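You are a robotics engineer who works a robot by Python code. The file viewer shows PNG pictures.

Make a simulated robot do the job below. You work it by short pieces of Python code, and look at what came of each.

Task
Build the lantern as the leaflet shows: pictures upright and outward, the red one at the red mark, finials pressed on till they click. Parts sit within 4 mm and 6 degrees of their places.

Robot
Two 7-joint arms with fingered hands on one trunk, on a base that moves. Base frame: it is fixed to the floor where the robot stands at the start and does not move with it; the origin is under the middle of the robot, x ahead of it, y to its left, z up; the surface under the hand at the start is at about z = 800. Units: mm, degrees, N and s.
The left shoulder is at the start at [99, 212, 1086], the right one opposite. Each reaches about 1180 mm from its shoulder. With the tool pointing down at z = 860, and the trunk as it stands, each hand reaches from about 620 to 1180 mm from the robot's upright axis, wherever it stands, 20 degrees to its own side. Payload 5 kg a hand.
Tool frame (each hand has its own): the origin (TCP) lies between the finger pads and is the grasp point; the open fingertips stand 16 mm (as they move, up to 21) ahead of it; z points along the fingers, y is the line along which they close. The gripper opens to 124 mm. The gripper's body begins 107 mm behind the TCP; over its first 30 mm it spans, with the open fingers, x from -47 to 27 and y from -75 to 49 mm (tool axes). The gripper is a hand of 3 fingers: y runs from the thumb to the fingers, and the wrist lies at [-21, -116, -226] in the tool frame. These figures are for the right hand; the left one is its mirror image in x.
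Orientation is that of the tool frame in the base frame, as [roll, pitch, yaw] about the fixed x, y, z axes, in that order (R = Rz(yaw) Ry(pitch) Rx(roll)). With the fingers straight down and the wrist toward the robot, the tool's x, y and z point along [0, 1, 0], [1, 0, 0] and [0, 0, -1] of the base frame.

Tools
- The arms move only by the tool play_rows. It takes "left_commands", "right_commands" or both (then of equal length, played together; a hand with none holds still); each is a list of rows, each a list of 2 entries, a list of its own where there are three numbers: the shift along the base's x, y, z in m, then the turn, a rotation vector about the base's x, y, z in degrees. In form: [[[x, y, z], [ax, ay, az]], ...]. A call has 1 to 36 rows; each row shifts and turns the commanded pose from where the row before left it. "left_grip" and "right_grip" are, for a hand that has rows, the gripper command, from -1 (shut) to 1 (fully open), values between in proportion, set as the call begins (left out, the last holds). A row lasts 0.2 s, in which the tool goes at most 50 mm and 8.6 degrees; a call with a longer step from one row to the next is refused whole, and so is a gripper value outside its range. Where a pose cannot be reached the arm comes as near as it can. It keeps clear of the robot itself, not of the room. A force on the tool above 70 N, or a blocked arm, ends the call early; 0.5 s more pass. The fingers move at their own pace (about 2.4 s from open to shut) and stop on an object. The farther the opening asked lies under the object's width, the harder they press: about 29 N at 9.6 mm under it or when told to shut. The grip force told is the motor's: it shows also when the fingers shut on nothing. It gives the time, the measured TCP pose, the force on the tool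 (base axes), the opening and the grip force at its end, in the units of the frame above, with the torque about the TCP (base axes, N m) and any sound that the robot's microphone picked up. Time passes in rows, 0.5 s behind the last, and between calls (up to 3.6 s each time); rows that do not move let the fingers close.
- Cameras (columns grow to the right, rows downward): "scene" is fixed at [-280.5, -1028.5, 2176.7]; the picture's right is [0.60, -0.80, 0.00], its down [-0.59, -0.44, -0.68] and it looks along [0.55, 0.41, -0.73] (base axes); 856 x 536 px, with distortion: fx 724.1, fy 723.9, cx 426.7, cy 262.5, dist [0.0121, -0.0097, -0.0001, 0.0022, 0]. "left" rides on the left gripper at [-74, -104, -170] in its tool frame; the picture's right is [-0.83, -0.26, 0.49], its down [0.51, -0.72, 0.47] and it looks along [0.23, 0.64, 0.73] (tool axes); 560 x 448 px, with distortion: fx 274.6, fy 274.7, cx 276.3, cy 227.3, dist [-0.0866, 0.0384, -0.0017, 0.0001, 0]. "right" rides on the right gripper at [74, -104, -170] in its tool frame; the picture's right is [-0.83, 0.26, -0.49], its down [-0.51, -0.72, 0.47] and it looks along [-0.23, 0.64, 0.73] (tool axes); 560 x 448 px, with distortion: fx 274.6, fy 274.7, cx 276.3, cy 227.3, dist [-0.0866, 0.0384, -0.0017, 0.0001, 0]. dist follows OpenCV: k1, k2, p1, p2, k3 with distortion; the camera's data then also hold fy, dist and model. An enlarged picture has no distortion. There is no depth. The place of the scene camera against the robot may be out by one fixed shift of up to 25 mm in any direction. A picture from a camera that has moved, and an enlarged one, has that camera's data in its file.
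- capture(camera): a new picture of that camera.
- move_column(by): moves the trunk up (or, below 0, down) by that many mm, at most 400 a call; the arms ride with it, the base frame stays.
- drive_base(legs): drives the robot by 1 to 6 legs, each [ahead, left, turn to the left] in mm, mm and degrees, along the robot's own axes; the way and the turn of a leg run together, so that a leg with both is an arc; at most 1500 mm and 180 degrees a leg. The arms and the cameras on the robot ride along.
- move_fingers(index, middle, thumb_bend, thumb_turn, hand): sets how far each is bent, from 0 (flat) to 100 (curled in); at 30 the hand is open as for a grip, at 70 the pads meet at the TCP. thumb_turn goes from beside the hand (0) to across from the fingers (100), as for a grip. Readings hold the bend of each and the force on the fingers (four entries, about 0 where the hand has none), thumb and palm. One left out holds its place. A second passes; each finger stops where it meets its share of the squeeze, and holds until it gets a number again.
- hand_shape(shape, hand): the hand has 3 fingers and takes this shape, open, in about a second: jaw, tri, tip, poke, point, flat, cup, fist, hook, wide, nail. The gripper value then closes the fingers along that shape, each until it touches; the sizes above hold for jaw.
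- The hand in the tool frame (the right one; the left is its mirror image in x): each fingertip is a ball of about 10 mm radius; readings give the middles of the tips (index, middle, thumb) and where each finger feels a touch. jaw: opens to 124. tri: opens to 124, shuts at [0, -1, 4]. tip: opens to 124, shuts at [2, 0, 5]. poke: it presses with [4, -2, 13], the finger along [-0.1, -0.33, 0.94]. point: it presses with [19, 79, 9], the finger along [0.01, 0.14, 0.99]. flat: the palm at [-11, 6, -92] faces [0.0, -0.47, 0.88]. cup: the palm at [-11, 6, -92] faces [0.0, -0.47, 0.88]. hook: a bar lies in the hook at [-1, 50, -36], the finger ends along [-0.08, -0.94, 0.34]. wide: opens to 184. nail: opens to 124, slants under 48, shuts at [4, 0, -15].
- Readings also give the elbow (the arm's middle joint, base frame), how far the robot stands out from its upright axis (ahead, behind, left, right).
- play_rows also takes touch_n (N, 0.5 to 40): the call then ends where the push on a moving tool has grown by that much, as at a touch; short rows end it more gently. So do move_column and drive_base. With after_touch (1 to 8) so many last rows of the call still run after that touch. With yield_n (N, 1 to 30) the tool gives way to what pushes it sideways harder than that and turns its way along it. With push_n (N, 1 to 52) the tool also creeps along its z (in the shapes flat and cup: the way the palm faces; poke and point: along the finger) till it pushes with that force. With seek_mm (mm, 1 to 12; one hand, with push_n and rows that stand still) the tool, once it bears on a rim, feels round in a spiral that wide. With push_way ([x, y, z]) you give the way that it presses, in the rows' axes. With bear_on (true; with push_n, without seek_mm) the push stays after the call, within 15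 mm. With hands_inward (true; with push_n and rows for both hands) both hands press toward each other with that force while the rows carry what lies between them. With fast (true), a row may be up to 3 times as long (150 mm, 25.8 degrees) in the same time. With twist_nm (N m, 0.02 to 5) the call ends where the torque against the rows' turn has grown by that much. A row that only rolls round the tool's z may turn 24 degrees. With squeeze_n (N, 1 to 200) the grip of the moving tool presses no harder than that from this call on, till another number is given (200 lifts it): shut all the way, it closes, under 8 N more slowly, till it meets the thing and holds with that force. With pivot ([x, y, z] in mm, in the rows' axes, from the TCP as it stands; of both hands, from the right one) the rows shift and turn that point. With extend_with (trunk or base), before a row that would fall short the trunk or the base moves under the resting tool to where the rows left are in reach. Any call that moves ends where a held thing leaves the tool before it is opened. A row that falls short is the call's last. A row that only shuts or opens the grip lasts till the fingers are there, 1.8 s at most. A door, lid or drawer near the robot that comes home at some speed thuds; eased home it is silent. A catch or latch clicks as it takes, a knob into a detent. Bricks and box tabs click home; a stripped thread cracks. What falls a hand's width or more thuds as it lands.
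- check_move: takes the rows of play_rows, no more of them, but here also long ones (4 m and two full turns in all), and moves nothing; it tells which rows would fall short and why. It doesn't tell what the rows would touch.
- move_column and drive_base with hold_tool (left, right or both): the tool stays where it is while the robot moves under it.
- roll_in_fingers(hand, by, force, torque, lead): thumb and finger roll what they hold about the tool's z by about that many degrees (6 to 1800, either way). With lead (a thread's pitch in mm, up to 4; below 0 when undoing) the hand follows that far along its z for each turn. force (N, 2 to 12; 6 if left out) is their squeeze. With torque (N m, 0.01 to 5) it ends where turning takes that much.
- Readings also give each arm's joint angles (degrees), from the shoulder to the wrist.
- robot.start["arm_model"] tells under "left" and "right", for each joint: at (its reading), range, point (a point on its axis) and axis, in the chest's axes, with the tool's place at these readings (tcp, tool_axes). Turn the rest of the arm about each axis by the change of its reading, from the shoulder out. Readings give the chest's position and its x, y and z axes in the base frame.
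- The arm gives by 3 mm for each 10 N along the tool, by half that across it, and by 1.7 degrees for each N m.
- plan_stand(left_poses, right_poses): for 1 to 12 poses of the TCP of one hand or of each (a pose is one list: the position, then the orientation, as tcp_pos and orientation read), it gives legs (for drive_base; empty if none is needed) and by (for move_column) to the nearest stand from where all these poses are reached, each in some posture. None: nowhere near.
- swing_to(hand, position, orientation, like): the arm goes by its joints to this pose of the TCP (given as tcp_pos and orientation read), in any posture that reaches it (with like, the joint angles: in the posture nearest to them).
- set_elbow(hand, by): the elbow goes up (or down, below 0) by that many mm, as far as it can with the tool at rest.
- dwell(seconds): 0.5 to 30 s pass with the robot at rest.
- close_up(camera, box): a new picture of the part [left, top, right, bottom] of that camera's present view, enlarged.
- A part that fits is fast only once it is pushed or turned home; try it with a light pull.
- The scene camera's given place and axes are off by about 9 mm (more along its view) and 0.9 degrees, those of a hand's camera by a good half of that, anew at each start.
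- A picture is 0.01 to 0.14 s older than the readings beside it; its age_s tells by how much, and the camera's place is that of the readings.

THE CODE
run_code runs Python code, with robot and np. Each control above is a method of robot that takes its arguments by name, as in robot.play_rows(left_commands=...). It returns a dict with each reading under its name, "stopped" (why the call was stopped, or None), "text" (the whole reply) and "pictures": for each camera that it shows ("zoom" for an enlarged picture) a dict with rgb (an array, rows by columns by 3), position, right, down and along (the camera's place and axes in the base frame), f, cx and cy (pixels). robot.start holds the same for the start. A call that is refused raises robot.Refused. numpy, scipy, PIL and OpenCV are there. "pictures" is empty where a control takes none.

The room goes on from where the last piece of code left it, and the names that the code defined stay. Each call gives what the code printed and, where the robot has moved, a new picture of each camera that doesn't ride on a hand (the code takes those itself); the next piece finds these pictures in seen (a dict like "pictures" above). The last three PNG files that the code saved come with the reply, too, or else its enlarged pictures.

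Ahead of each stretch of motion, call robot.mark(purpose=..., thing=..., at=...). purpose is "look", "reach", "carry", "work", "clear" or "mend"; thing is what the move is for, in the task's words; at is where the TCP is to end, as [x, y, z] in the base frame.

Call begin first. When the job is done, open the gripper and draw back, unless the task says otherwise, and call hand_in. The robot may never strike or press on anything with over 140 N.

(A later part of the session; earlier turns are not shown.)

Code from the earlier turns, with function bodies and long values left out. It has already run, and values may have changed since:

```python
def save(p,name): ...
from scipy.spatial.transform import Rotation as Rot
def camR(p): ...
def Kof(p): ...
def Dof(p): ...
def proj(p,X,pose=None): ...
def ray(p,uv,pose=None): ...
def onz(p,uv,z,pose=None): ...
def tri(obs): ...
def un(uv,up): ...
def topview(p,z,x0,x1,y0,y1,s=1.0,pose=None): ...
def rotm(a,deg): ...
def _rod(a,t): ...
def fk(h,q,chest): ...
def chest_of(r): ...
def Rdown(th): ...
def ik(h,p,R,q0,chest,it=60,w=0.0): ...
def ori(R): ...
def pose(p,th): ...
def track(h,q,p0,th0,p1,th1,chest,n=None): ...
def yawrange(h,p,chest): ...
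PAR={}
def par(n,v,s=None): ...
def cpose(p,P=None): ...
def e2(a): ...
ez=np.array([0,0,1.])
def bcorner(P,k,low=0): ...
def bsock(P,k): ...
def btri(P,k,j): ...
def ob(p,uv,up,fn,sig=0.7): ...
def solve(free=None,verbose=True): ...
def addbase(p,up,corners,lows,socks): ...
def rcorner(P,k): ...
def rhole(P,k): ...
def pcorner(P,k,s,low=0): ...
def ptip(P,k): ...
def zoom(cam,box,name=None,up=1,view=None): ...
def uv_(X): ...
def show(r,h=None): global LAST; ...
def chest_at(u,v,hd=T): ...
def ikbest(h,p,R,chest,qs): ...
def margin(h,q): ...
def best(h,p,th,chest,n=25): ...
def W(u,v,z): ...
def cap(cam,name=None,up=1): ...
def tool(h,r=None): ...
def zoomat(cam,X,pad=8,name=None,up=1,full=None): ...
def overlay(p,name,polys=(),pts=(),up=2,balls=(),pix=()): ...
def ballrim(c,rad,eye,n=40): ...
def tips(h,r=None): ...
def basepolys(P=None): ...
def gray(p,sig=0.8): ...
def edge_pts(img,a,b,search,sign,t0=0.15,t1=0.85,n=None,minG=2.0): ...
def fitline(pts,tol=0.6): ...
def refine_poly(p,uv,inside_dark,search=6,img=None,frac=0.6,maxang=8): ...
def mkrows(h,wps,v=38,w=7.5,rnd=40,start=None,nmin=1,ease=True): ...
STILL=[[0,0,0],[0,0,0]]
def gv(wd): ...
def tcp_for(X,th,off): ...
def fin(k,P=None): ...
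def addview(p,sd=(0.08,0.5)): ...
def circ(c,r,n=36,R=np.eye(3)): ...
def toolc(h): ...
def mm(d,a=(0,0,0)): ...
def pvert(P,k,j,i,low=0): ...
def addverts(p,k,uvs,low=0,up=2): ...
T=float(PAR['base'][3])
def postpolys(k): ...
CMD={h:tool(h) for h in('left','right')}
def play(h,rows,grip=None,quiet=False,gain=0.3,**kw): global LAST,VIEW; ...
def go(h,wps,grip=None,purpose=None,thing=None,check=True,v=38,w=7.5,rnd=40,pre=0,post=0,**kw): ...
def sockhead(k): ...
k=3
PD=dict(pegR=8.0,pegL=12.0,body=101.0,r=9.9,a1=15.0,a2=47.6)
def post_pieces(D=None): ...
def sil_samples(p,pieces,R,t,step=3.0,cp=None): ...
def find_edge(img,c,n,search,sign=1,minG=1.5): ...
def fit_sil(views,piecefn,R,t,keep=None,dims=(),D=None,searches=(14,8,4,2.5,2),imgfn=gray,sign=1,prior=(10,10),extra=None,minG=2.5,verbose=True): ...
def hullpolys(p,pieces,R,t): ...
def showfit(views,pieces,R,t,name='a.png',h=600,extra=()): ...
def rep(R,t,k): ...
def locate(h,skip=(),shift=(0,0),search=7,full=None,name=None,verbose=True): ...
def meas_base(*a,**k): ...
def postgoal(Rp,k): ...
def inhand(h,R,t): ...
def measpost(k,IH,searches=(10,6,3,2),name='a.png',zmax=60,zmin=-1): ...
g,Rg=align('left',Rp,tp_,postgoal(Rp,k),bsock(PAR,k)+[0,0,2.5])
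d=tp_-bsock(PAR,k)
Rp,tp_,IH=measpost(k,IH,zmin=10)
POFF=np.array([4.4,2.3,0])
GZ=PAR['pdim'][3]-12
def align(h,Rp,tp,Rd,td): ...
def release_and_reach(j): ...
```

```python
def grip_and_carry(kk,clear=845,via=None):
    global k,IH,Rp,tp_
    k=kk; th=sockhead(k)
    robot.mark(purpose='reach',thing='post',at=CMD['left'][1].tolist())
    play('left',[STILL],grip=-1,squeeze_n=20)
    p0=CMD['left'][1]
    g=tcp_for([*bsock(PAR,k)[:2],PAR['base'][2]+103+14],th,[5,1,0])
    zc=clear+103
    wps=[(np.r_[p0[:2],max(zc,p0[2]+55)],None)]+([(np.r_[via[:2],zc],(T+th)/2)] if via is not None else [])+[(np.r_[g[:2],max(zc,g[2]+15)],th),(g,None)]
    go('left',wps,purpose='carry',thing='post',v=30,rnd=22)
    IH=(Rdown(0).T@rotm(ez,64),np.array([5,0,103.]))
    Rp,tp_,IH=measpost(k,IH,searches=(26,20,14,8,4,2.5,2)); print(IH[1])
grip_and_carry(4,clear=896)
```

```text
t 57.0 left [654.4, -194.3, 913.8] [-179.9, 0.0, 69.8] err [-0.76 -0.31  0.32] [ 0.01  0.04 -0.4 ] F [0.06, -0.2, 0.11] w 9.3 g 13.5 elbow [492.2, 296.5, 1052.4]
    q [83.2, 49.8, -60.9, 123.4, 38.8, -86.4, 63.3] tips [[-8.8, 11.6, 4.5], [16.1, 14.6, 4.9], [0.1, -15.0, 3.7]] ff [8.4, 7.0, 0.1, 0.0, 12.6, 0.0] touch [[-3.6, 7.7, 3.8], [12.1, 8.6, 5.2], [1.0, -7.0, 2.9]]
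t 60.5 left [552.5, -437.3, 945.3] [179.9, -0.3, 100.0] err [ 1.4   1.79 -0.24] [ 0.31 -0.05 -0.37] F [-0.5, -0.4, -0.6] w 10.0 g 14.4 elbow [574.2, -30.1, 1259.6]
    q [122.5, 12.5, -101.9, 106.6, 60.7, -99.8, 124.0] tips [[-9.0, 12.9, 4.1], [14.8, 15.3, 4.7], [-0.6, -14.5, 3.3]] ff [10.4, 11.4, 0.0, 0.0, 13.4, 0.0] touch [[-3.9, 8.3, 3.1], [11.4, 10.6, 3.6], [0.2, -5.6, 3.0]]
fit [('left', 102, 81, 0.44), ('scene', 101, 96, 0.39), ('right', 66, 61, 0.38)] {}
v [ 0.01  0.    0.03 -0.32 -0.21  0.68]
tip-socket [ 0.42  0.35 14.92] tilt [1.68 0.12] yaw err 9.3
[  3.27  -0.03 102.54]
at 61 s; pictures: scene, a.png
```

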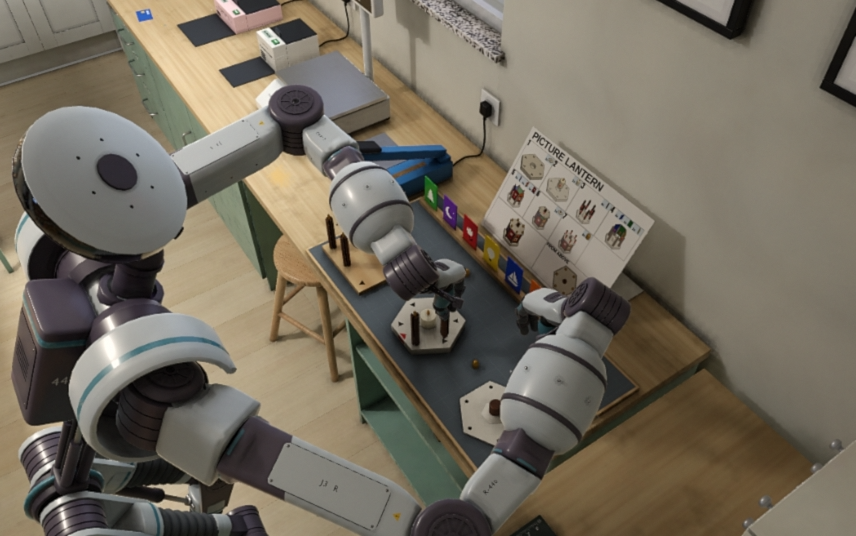

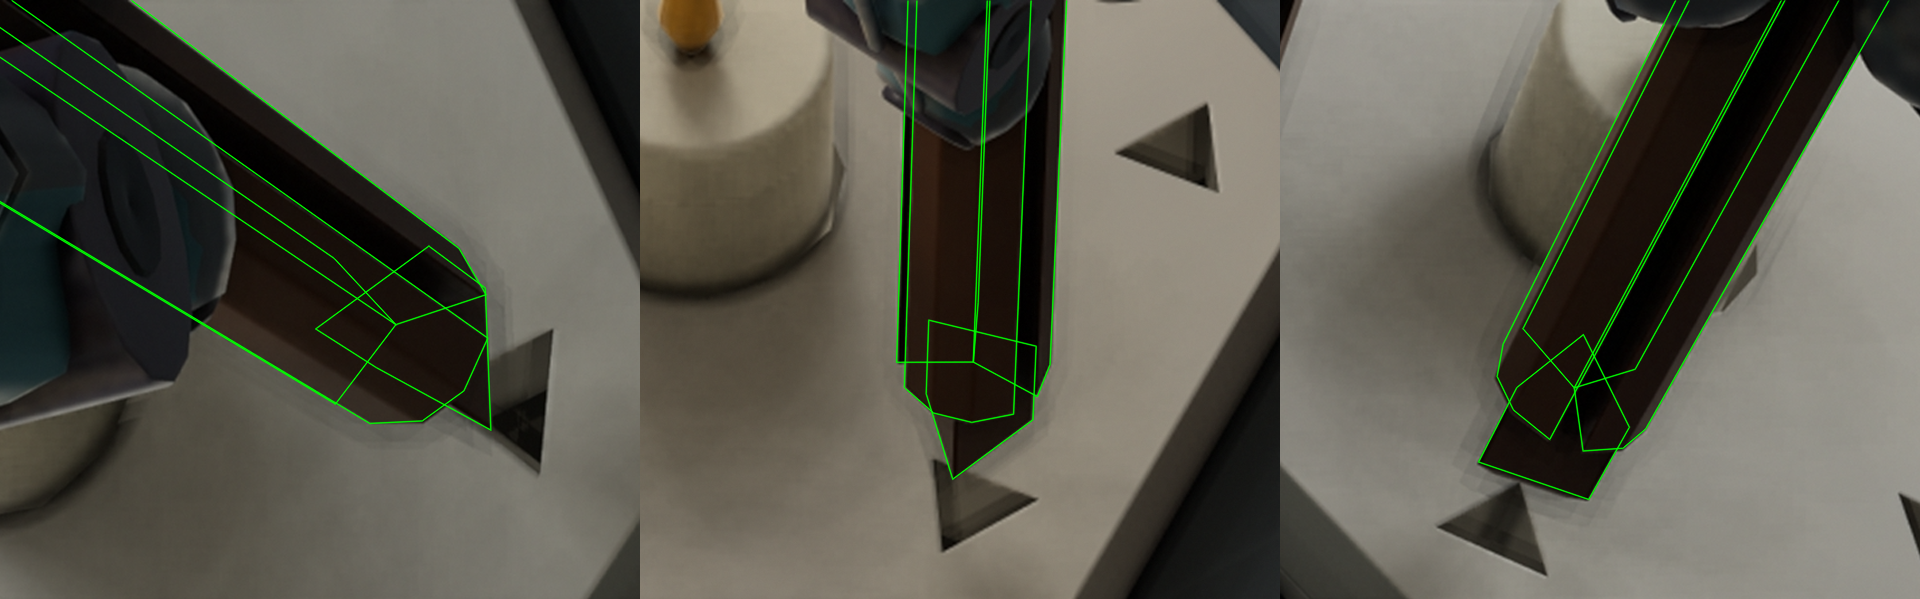

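```python
def fine():
    global IH,Rp,tp_
    g,Rg=align('left',Rp,tp_,postgoal(Rp,k),bsock(PAR,k)+[0,0,3])
    go('left',[(g,Rg)],purpose='carry',thing='post',v=10,w=4,rnd=8)
    Rp,tp_,IH=measpost(k,IH); print(IH[1])
def insert():
    global IH,Rp,tp_
    d=tp_-bsock(PAR,k)
    robot.mark(purpose='carry',thing='post',at=(tool('left')[1]-d-[0,0,14]).tolist())
    r=play('left',[mm([-d[0],-d[1],-0.5]),mm([0,0,-1]),mm([0,0,-1.5]),mm([0,0,-2])]+[mm([0,0,-3])]*5,touch_n=3)
    Rp,tp_,IH=measpost(k,IH,zmin=10,name='b.png'); print(IH[1])
IHS=[IH]
fine()
```

```text
t 62.0 left [548.5, -436.3, 933.4] [178.3, -0.3, 90.7] err [0.04 1.12 0.06] [ 0.17  0.08 -0.01] F [0.6, 0.1, -0.4] w 10.0 g 13.8 elbow [577.4, -14.2, 1257.6]
    q [122.4, 14.4, -103.7, 110.0, 55.4, -95.1, 118.5] tips [[-8.7, 12.1, 3.7], [14.8, 15.3, 4.7], [-0.6, -14.5, 3.3]] ff [9.9, 11.2, 0.0, 0.0, 12.3, 0.1] touch [[-4.2, 8.3, 4.4], [11.3, 9.4, 3.6], [1.0, -7.5, 2.9]]
fit [('left', 51, 33, 0.43), ('scene', 40, 16, 0.46), ('right', 42, 41, 0.47)] {}
v [ 0.07  0.08  0.04 -0.44  1.08 -0.25]
tip-socket [0.89 3.77 1.87] tilt [-2.47 -4.24] yaw err -2.1
[  4.     1.47 102.79]
at 62 s; pictures: scene, a.png
```

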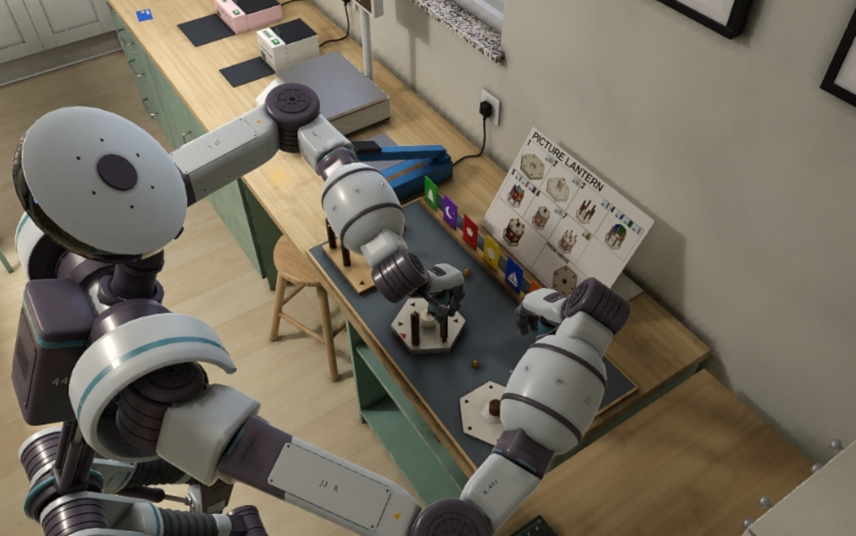

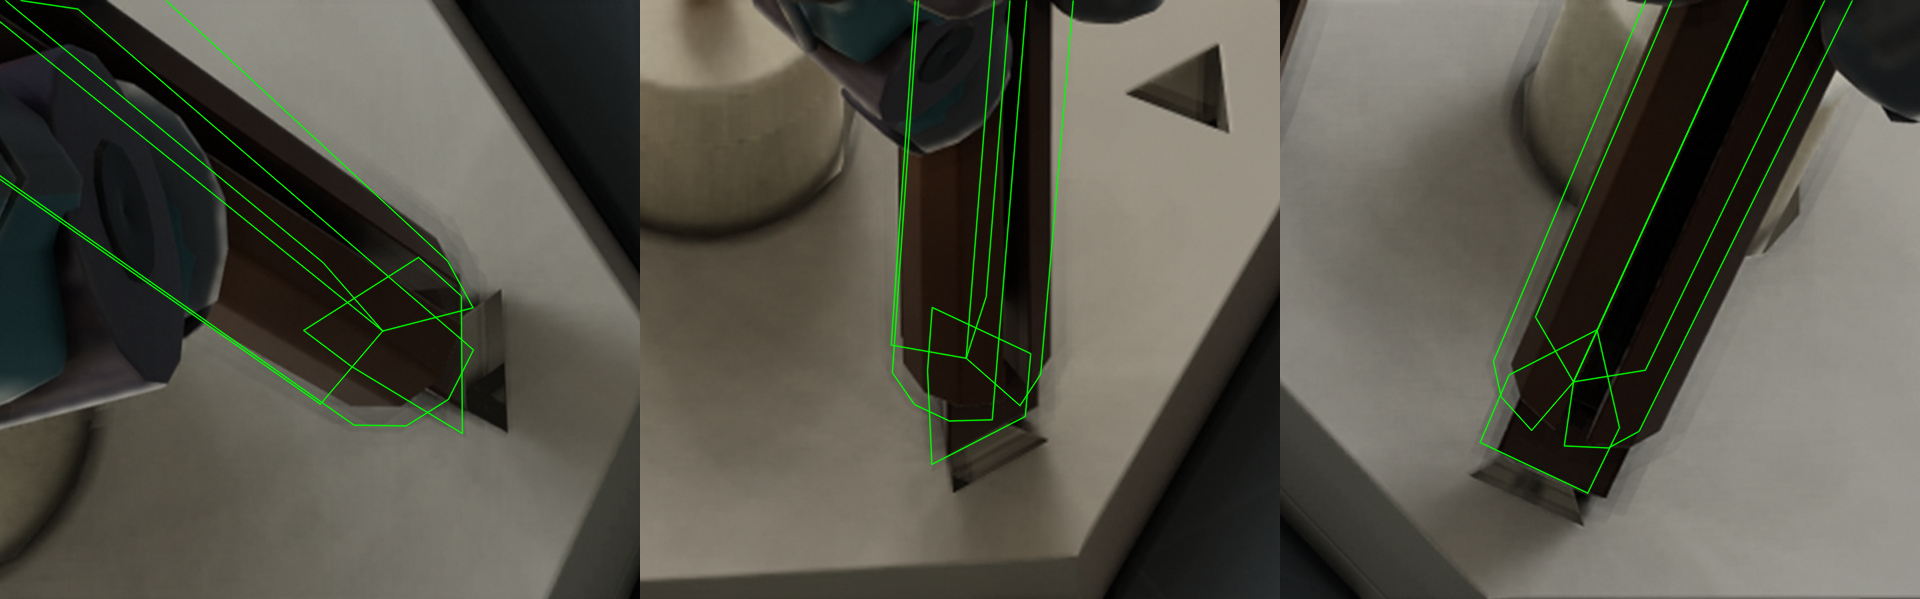

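```python
def score(vs): return sum(len(p.get('_e',[])) for p in vs)
def multifit(vs,piecefn,R0,t0,tries,**kw):
    bestf=None
    for dt,sr in tries:
        for p in vs: p.pop('_e',None)
        try: R,t,D=fit_sil(vs,piecefn,R0,t0+np.array(dt),searches=sr,verbose=False,**kw)
        except Exception as e: continue
        sc_=score(vs)
        if bestf is None or sc_>bestf[0]: bestf=(sc_,R,t)
    return fit_sil(vs,piecefn,bestf[1],bestf[2],searches=(2.5,2),**kw)
def measpost(k,IH,searches=None,name='a.png',zmax=60,zmin=-1):
    pl=cap('left'); pr=cap('right')
    locate('left',full=pl,search=9,verbose=False)
    par('v_'+pr['view'],PAR['v_right13'],np.array([.04]*3+[.25]*3)); locate('right',full=pr,search=3,verbose=False)
    Rc,tc=toolc('left'); R0=Rc@IH[0]; t0=Rc@IH[1]+tc
    X=[t0-[0,0,12],t0+[0,0,65]]
    vs=[zoomat('left',X,20,full=pl),zoomat('scene',X,6),zoomat('right',X,8,full=pr)]
    A=(24,18,12,8,4,2.5); Bq=(10,6,3)
    Rp,tp,_=multifit(vs,post_pieces,R0,t0,[((0,0,0),Bq),((0,0,0),A),((0,0,2.5),A),((0,0,-2.5),A)],keep=lambda X,p:zmin<X[2]<zmax,prior=(3,5))
    print('v',PAR['v_'+pl['view']]); rep(Rp,tp,k); showfit(vs,post_pieces(),Rp,tp,name)
    return Rp,tp,inhand('left',Rp,tp)
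Rp,tp_,IH=measpost(k,IHS[0]); print(IH[1])
```

```text
fit [('left', 97, 80, 0.41), ('scene', 70, 45, 0.36), ('right', 96, 91, 0.29)] {}
v [ 0.07  0.09  0.02 -0.46  1.04 -0.16]
tip-socket [2.87 2.81 1.84] tilt [-1.18 -0.13] yaw err -0.8
[  3.09   3.45 102.94]
at 62 s; pictures: a.png
```

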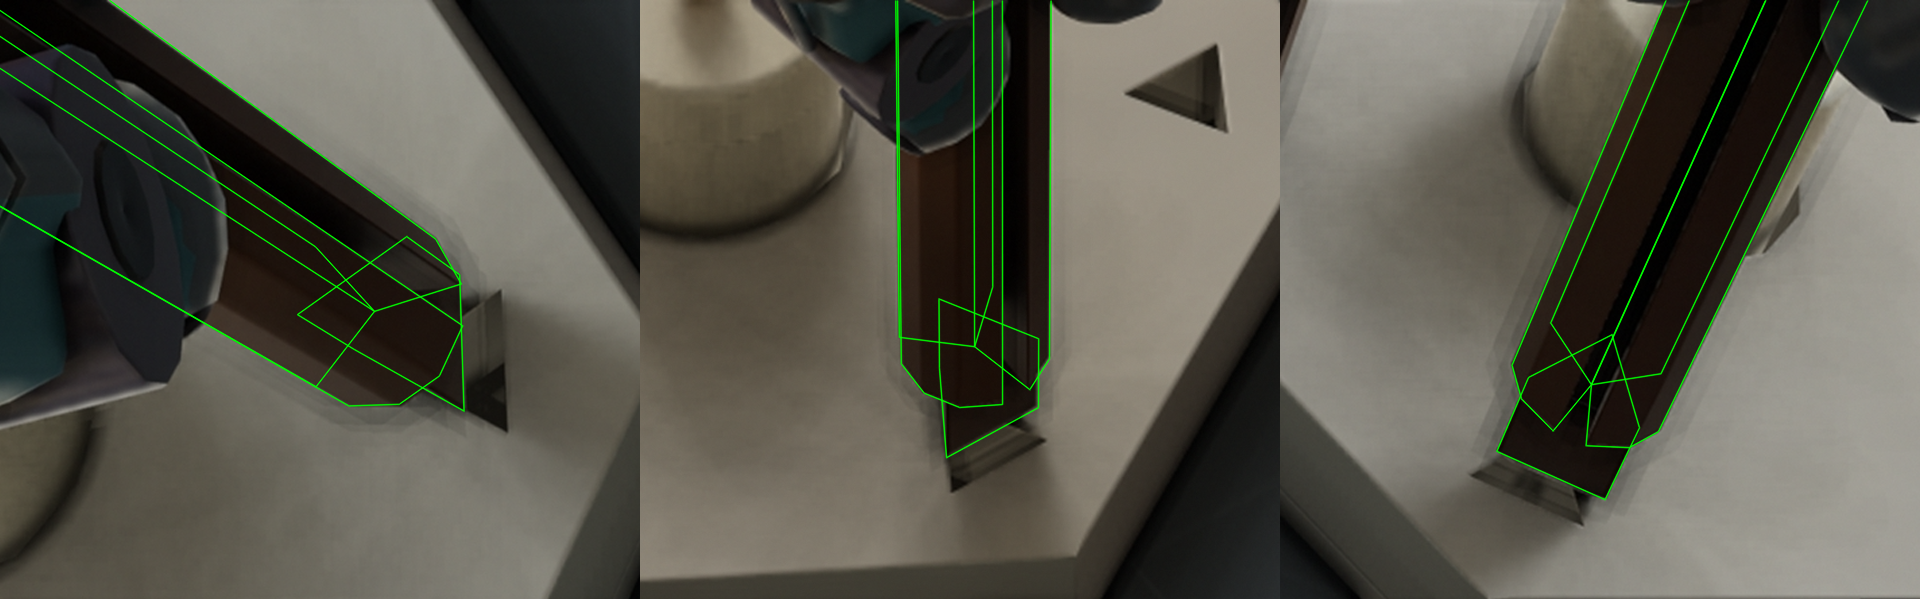

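```python
def nudge(z=1.5):
    global IH,Rp,tp_
    Rd=postgoal(Rp,k); dR=Rd@Rp.T; Rc,tc=toolc('left')
    d=bsock(PAR,k)+[0,0,z]+dR@(tc-tp_)-tc; a=np.degrees(Rot.from_matrix(dR).as_rotvec())
    robot.mark(purpose='carry',thing='post',at=(tool('left')[1]+d).tolist())
    play('left',[mm(d/2,a/2)]*2)
    Rp,tp_,IH=measpost(k,IH); print(IH[1])
nudge(2)
```

```text
t 62.8 left [547.9, -439.5, 933.9] [179.3, 0.1, 91.4] err [0.12 0.21 0.27] [-0.16 -0.14 -0.09] F [0.0, 0.3, -1.0] w 10.0 g 13.8 elbow [575.2, -12.8, 1252.6]
    q [122.1, 14.2, -103.0, 109.2, 56.4, -95.2, 118.5] tips [[-8.7, 12.1, 3.7], [14.8, 15.3, 4.7], [-0.6, -14.5, 3.3]] ff [9.9, 11.2, 0.1, 0.0, 12.4, 0.0] touch [[-3.9, 8.2, 3.9], [10.4, 9.3, 4.0], [1.2, -6.9, 3.0]]
fit [('left', 83, 66, 0.47), ('scene', 48, 34, 0.37), ('right', 101, 96, 0.42)] {}
v [ 0.11 -0.01  0.03  0.07  0.72  0.47]
tip-socket [-0.21 -0.86  1.61] tilt [0.22 0.32] yaw err 1.6
[  3.45   1.78 104.42]
at 63 s; pictures: scene, a.png
```

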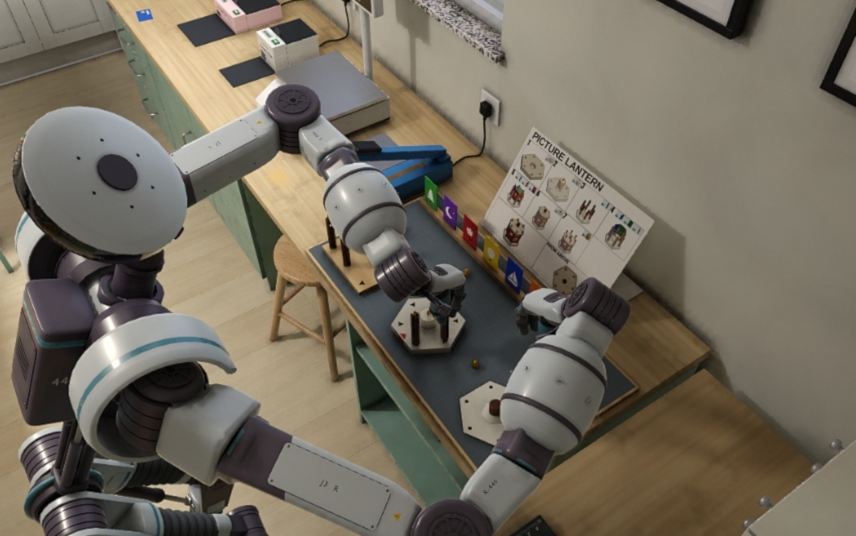

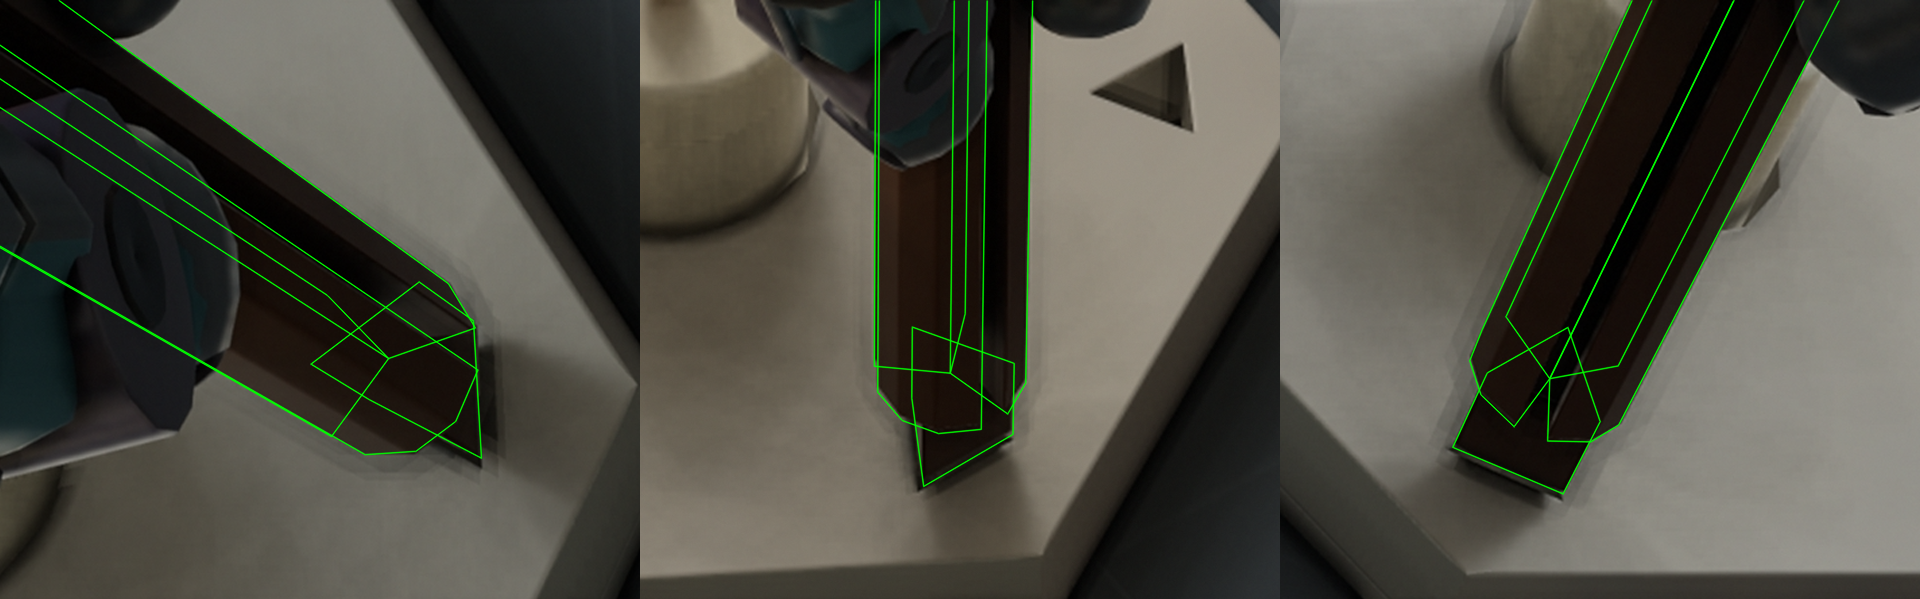

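```python
def insert():
    global IH,Rp,tp_
    d=tp_-bsock(PAR,k); a=np.degrees(Rot.from_matrix(postgoal(Rp,k)@Rp.T).as_rotvec())[2]
    robot.mark(purpose='carry',thing='post',at=(tool('left')[1]-d-[0,0,14]).tolist())
    r=play('left',[mm([-d[0],-d[1],0],[0,0,0.7*a]),mm([0,0,-1]),mm([0,0,-1.5]),mm([0,0,-2])]+[mm([0,0,-3])]*5,touch_n=3)
    Rp,tp_,IH=measpost(k,IH,zmin=10,name='b.png'); print(IH[1])
insert()
```

```text
t 65.4 left [547.8, -439.2, 916.2] [179.3, 0.0, 90.2] err [-0.23 -0.41  1.99] [-0.01 -0.09 -0.12] F [1.1, 0.0, 0.3] w 9.8 g 18.1 elbow [578.9, -13.7, 1248.0]
    q [121.8, 14.3, -104.3, 109.4, 55.2, -93.5, 118.3] tips [[-8.7, 12.1, 3.7], [15.5, 15.5, 5.3], [-0.6, -14.5, 3.3]] ff [11.0, 10.6, 0.1, 0.0, 15.9, 0.0] touch [[-4.4, 7.8, 4.0], [12.0, 9.3, 4.3], [0.9, -6.1, 2.7]]
    STOP stopped in row 9 (left hand): the force on the tool changed by as much as was asked; the commanded pose now lies on the row's line, as far along as the tool got {}
fit [('left', 39, 29, 0.54), ('scene', 41, 35, 0.32), ('right', 34, 25, 0.5)] {}
v [ 0.03  0.03  0.04 -0.22  0.45 -0.06]
tip-socket [ -2.48  -2.11 -15.85] tilt [3.27 2.51] yaw err -0.1
[  2.44   0.09 103.43]
at 65 s; pictures: scene, b.png
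```

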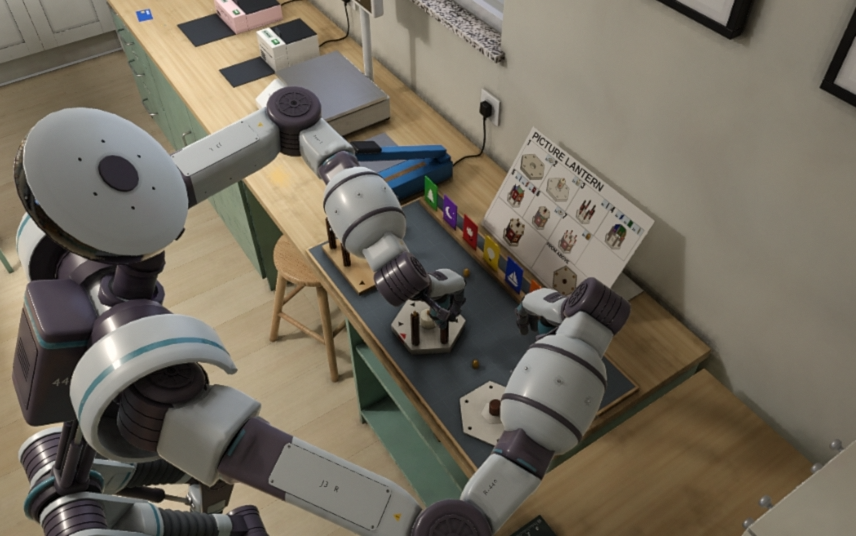

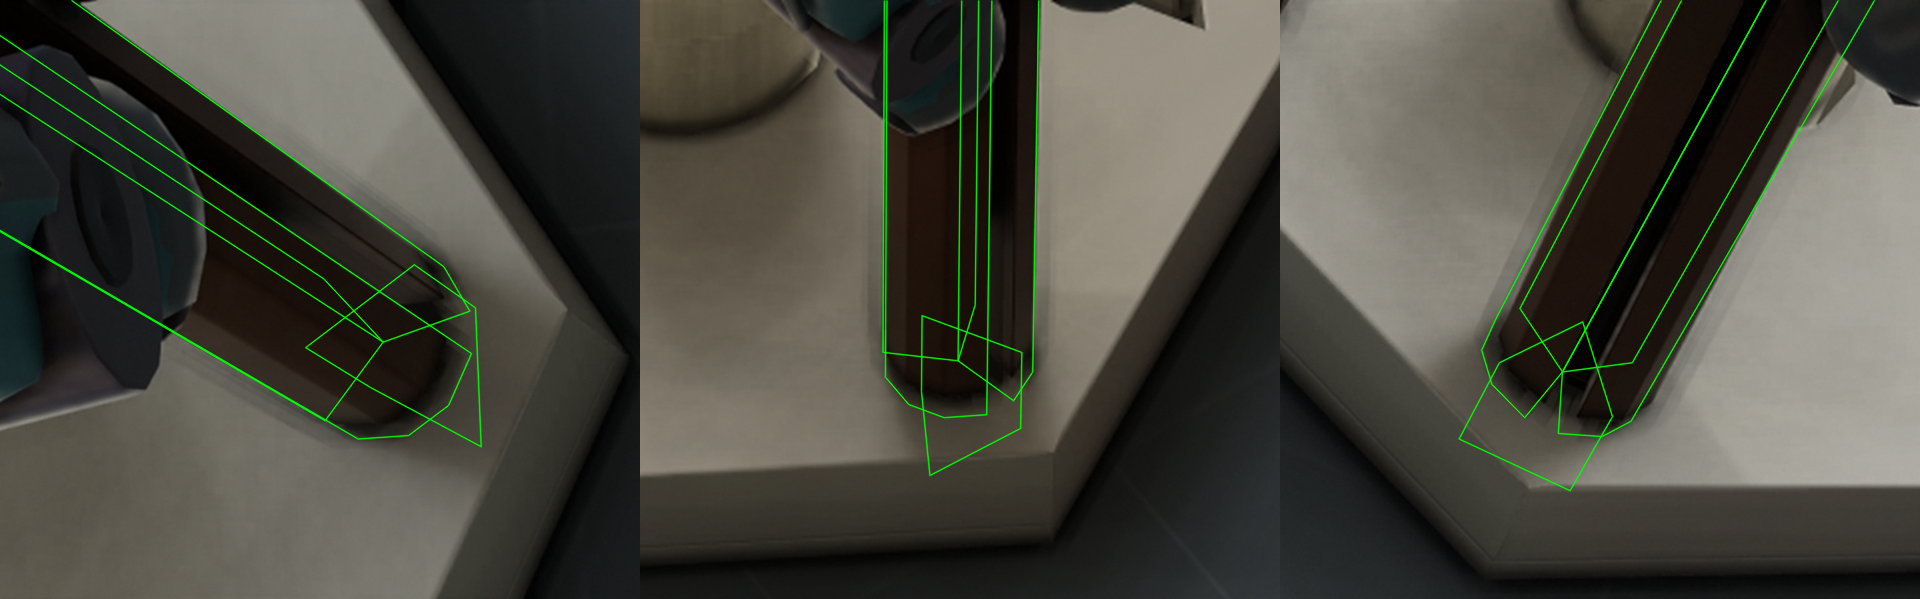

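```python
IH0=(Rdown(0).T@Rot.from_rotvec(np.radians([0,1.2,0])).as_matrix()@rotm(ez,68.7),np.array([4.5,0.5,103.]))
def grip_and_carry(kk,clear=845,via=None):
    global k,IH,Rp,tp_
    k=kk; th=sockhead(k)
    robot.mark(purpose='reach',thing='post',at=CMD['left'][1].tolist())
    play('left',[STILL],grip=-1,squeeze_n=24)
    p0=CMD['left'][1]
    Rg=rotm(ez,th+60)@IH0[0].T; g=bsock(PAR,k)+[0,0,8]-Rg@IH0[1]
    zc=clear+103
    wps=[(np.r_[p0[:2],max(zc,p0[2]+55)],None)]+([(np.r_[via[:2],zc],(T+th)/2)] if via is not None else [])+[(np.r_[g[:2],max(zc,g[2]+22)],Rg),(g,None)]
    go('left',wps,purpose='carry',thing='post',v=30,rnd=22)
    Rp,tp_,IH=measpost(k,IH0); print(IH[1])
release_and_reach(1)
grip_and_carry(5,clear=865)
```

```text
t 70.8 left [680.7, -123.9, 914.1] [180.0, -0.2, 70.6] err [ 0.   -0.48  0.84] [ 0.19 -0.07  0.23] F [-0.3, -1.2, 0.5] w 44.0 g 0.1 elbow [488.6, 355.5, 1243.4]
    q [123.7, 60.8, -109.1, 123.4, 47.5, -63.7, 76.4] tips [[-8.2, 29.8, 5.1], [15.9, 30.9, 5.2], [0.4, -32.3, 3.2]] ff [0.1, 0.1, 0.2, 0.0, 0.0, 0.0] touch None
post in tool [4.84 2.16 0.02]
t 72.8 left [681.0, -123.9, 914.2] [180.0, -0.2, 70.6] err [ 0.3  -0.33  0.69] [ 0.13 -0.05  0.16] F [-0.09, 0.05, -0.07] w 12.2 g 16.7 elbow [488.6, 355.5, 1243.4]
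    q [123.7, 60.8, -109.1, 123.4, 47.5, -63.8, 76.5] tips [[-8.5, 14.8, 4.4], [16.2, 8.9, 3.7], [0.0, -17.4, 2.8]] ff [13.2, 4.4, 0.0, 0.0, 16.8, 0.0] touch [[-5.6, 9.3, 4.4], [9.2, 5.4, 4.1], [-0.6, -9.4, 3.7]]
t 76.3 left [610.5, -420.8, 940.4] [178.7, 0.2, 31.6] err [-0.3   1.37  0.89] [-0.19  0.12 -0.07] F [0.7, 0.2, 0.3] w 8.8 g 17.1 elbow [582.3, 126.2, 1262.7]
    q [123.7, 30.8, -104.9, 108.1, 60.7, -49.5, 52.7] tips [[-10.0, 13.9, 5.0], [16.2, 8.9, 3.7], [0.0, -15.8, 3.2]] ff [13.0, 4.8, 0.0, 0.0, 16.3, 0.0] touch [[-6.4, 8.6, 5.5], [8.7, 5.4, 3.8], [-1.3, -8.9, 2.7]]
fit [('left', 94, 79, 0.59), ('scene', 87, 75, 0.56), ('right', 78, 63, 0.4)] {}
v [ 0.    0.11  0.08 -0.51  0.3   0.02]
tip-socket [-2.43  1.09  8.19] tilt [-1.22 -0.69] yaw err -13.5
[  3.44   0.34 103.47]
at 76 s; pictures: scene, a.png
```

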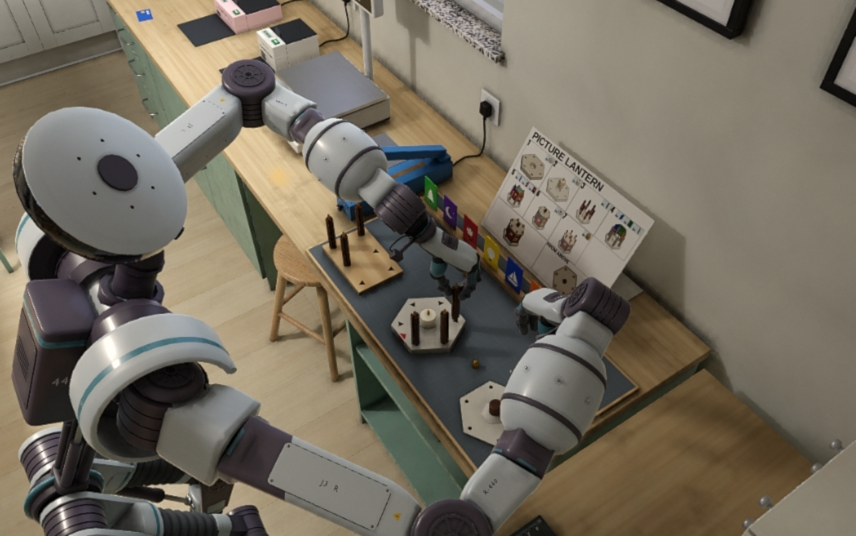

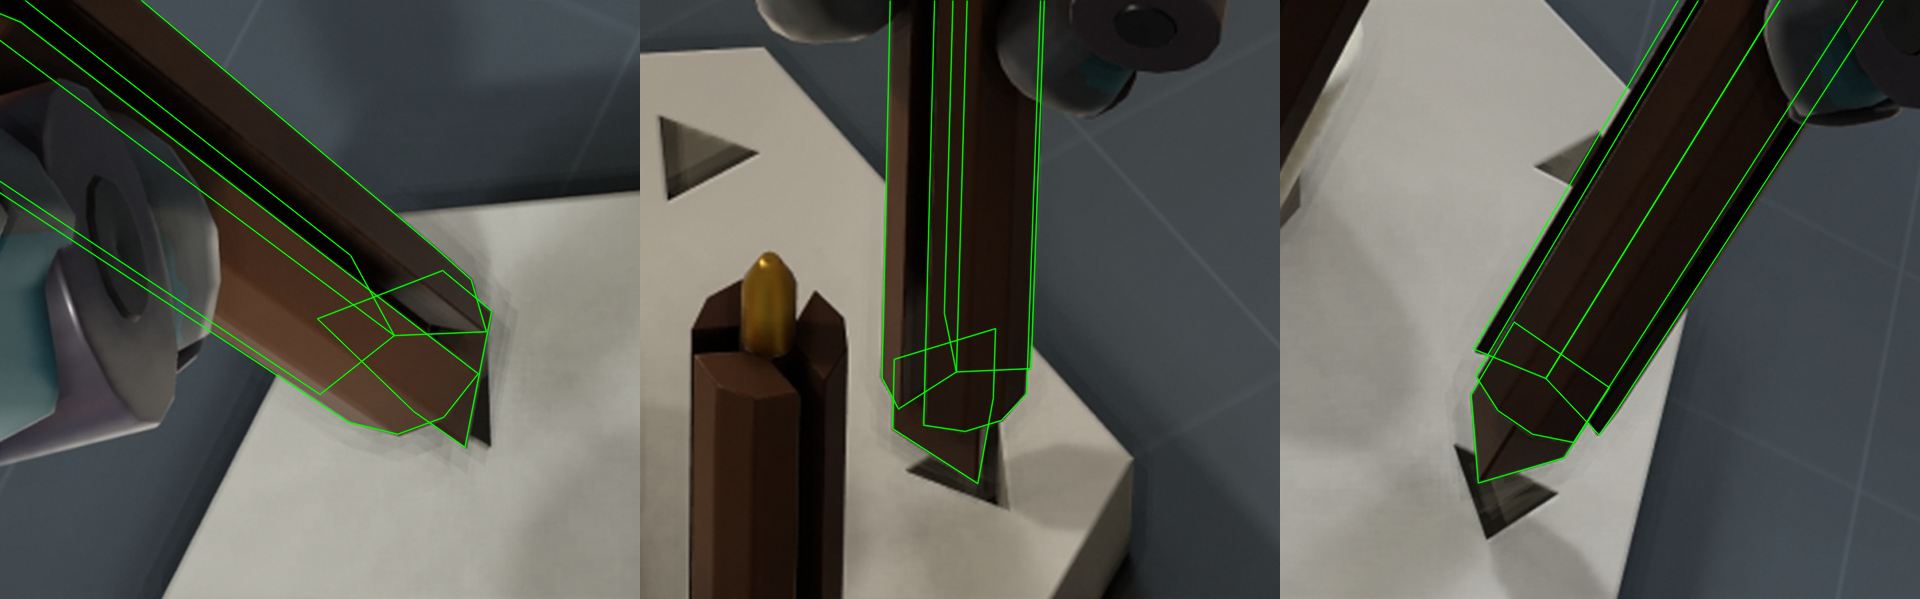

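```python
def nudge(z=1.5):
    global IH,Rp,tp_
    Rd=postgoal(Rp,k); dR=Rd@Rp.T; Rc,tc=toolc('left')
    d=bsock(PAR,k)+[0,0,z]+dR@(tc-tp_)-tc; a=np.degrees(Rot.from_matrix(dR).as_rotvec())
    n=int(max(2,np.ceil(np.linalg.norm(a)/3.5)))
    robot.mark(purpose='carry',thing='post',at=(tool('left')[1]+d).tolist())
    play('left',[mm(d/n,a/n)]*n)
    Rp,tp_,IH=measpost(k,IH); print(IH[1])
nudge(3)
```

```text
t 77.6 left [616.0, -421.9, 934.8] [178.8, 1.5, 45.2] err [1.05 0.14 0.17] [-0.05  0.01  0.11] F [1.0, 0.0, -0.6] w 10.6 g 16.6 elbow [585.3, 114.0, 1255.7]
    q [122.7, 29.6, -103.9, 109.0, 54.4, -57.5, 69.0] tips [[-7.4, 15.2, 3.5], [16.2, 8.9, 3.7], [-0.1, -17.2, 3.4]] ff [14.2, 7.5, 0.0, 0.0, 14.9, 0.1] touch [[-4.7, 9.6, 3.9], [9.9, 5.2, 3.9], [-0.4, -9.2, 3.2]]
fit [('left', 88, 69, 0.44), ('scene', 107, 101, 0.38), ('right', 82, 51, 0.47)] {}
v [ 0.04  0.1   0.09 -0.85  0.52 -0.43]
tip-socket [ 0.93 -1.09  2.31] tilt [0.07 0.4 ] yaw err 2.8
[  2.73   0.96 103.28]
at 78 s; pictures: scene, a.png
```

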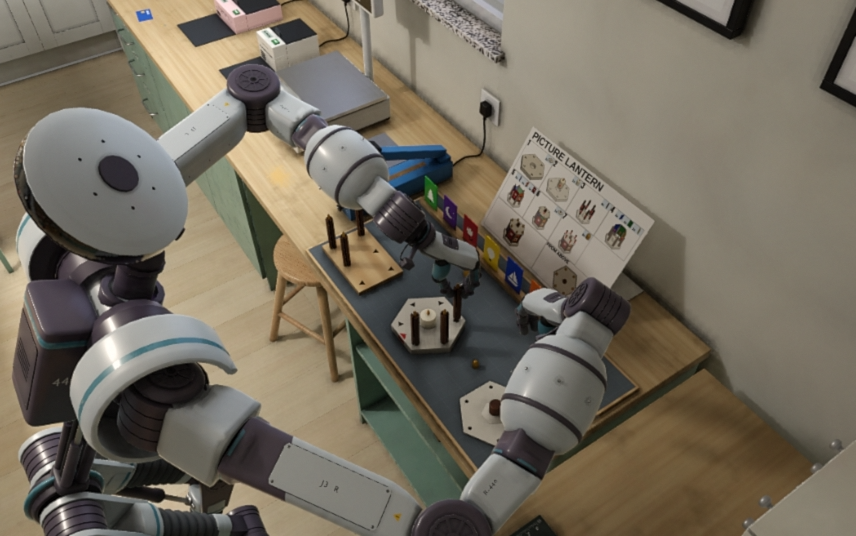

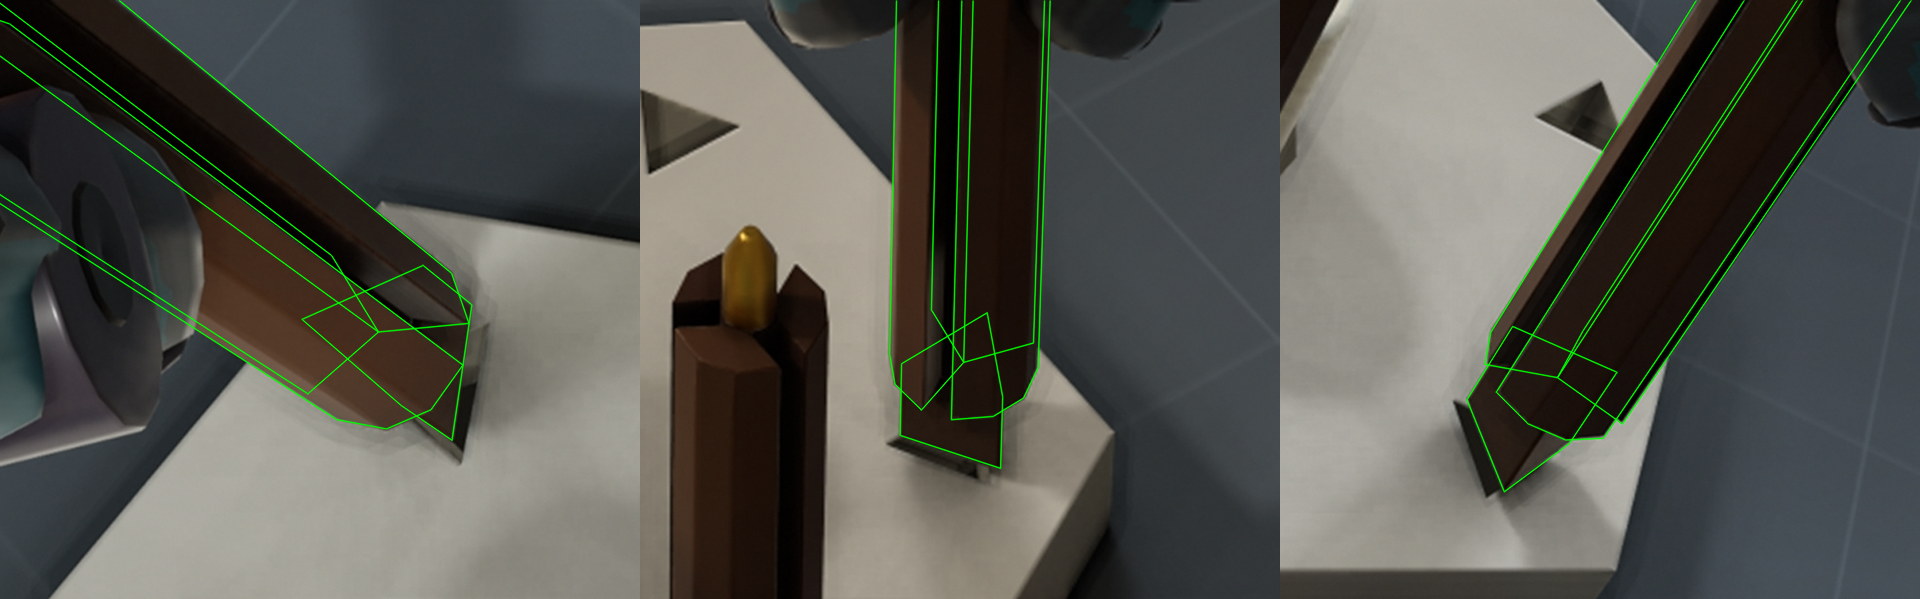

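```python
insert()
```

```text
t 80.3 left [613.9, -419.9, 918.4] [178.7, 1.5, 43.0] err [-0.44  1.    3.22] [-0.1  -0.06 -0.14] F [0.6, -0.4, 1.1] w 10.2 g 21.5 elbow [584.3, 119.8, 1234.6]
    q [121.1, 29.9, -104.2, 108.9, 53.1, -55.9, 67.2] tips [[-9.2, 14.7, 3.8], [14.5, 8.7, 3.6], [0.3, -16.0, 2.3]] ff [15.2, 8.5, 0.0, 0.0, 18.3, 0.0] touch [[-6.2, 9.1, 3.6], [8.6, 4.7, 4.4], [-0.9, -8.4, 2.6]]
    STOP stopped in row 9 (left hand): the force on the tool changed by as much as was asked; the commanded pose now lies on the row's line, as far along as the tool got {}
fit [('left', 43, 42, 0.38), ('scene', 41, 41, 0.37), ('right', 34, 31, 0.23)] {}
v [ 0.01  0.07  0.09 -0.75  0.22 -0.21]
tip-socket [ -0.02  -0.07 -15.43] tilt [-0.43  0.78] yaw err -1.2
[  3.21   1.74 104.94]
at 80 s; pictures: scene, b.png
```

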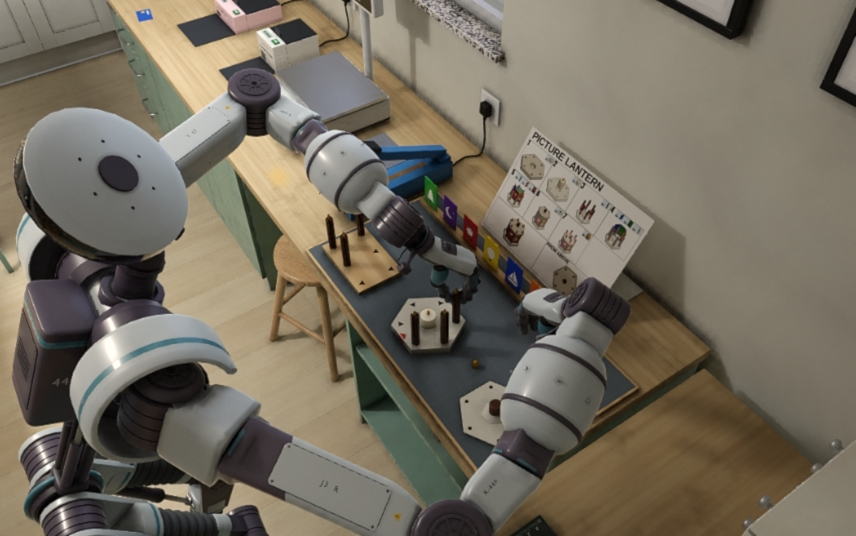

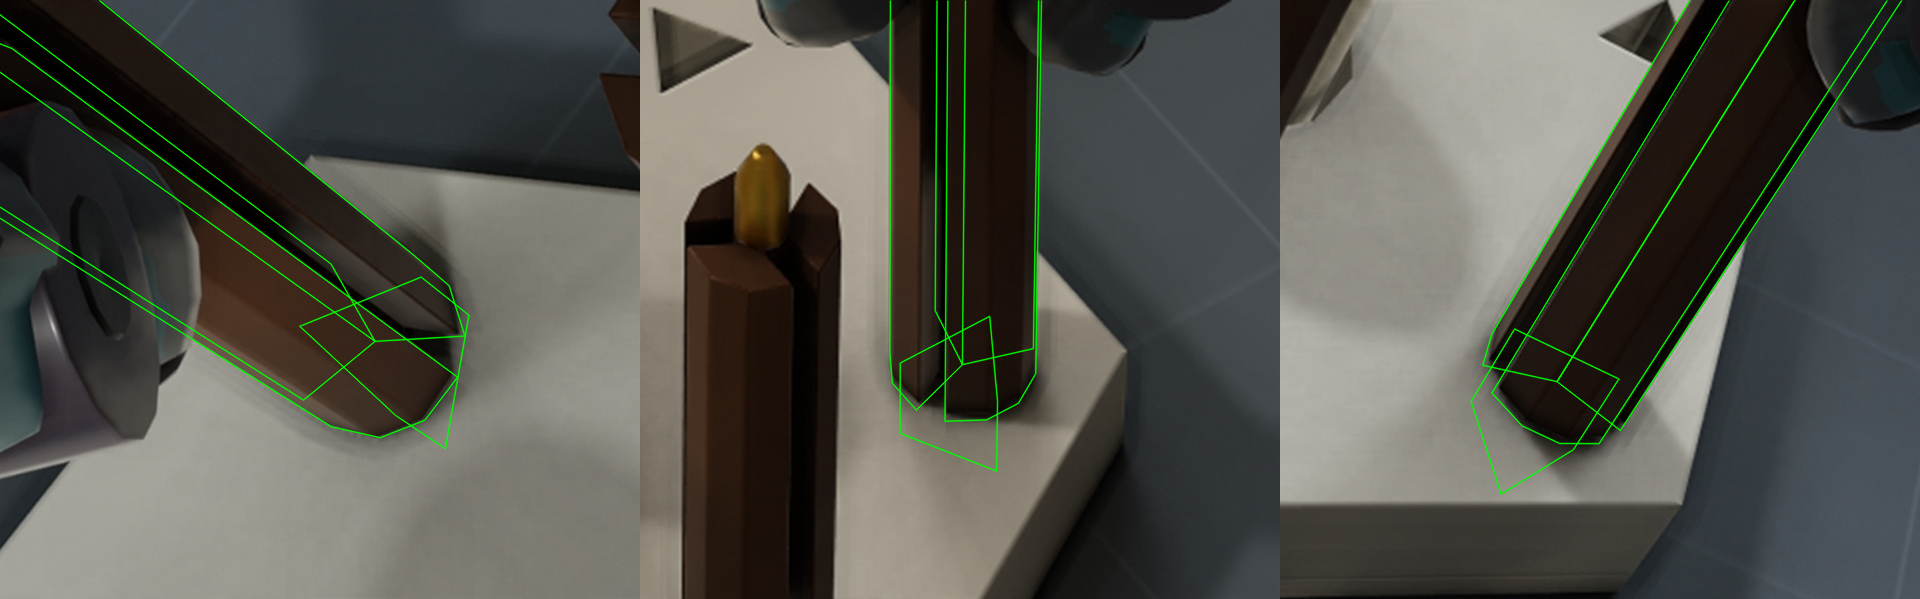

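```python
IH0=(Rdown(0).T@Rot.from_rotvec(np.radians([0,1.0,0])).as_matrix()@rotm(ez,65),np.array([4.0,0.5,103.]))
POFF=np.array([4.6,2.3,0])
release_and_reach(4)
grip_and_carry(2,clear=862)
```

```text
t 85.4 left [601.2, -98.1, 913.2] [-179.7, 0.3, 70.7] err [ 0.73 -3.15 -0.06] [-0.18  0.38  0.33] F [0.4, 0.2, 0.3] w 42.9 g 0.1 elbow [460.3, 392.7, 1235.7]
    q [124.3, 66.4, -110.1, 135.4, 44.0, -68.5, 81.3] tips [[-8.2, 30.4, 5.0], [14.7, 30.7, 4.3], [0.2, -32.3, 3.0]] ff [0.0, 0.0, 0.1, 0.0, 0.0, 0.1] touch None
post in tool [ 7.32  0.6  -0.04]
t 87.4 left [601.2, -98.2, 913.2] [-179.7, 0.3, 70.7] err [ 0.51 -2.31 -0.04] [-0.13  0.27  0.23] F [-0.14, 0.1, 0.03] w 10.6 g 5.1 elbow [460.3, 392.7, 1235.7]
    q [124.3, 66.4, -110.1, 135.4, 44.0, -68.5, 81.3] tips [[-8.2, 8.8, 5.2], [14.9, 17.5, 4.0], [-0.1, -19.7, 4.5]] ff [0.1, 0.1, 0.0, 0.1, 0.1, 0.0] touch None
t 90.4 left [529.5, -325.3, 937.6] [179.0, -0.1, 95.2] err [ 0.87  0.58 -1.92] [ 0.1   0.01 -0.17] F [-0.3, -0.4, -0.8] w 4.4 g 23.6 elbow [582.8, 79.8, 1245.8]
    q [121.6, 25.6, -102.5, 124.3, 55.1, -101.0, 124.0] tips [[-8.5, -0.6, 2.9], [14.9, 17.5, 4.0], [-0.2, -13.2, 3.3]] ff [0.1, 13.3, 0.0, 0.1, 21.1, 0.0] touch [None, [12.1, 12.0, 4.5], [-0.6, -6.3, 2.6]]
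fit [('left', 95, 74, 0.51), ('scene', 108, 104, 0.46), ('right', 21, 20, 0.26)] {}
v [ 0.03  0.11  0.06 -0.9   0.9  -0.57]
tip-socket [-2.03  1.04  5.23] tilt [0.55 2.53] yaw err -4.9
[  3.27  -0.96 103.12]
at 90 s; pictures: scene, a.png
```

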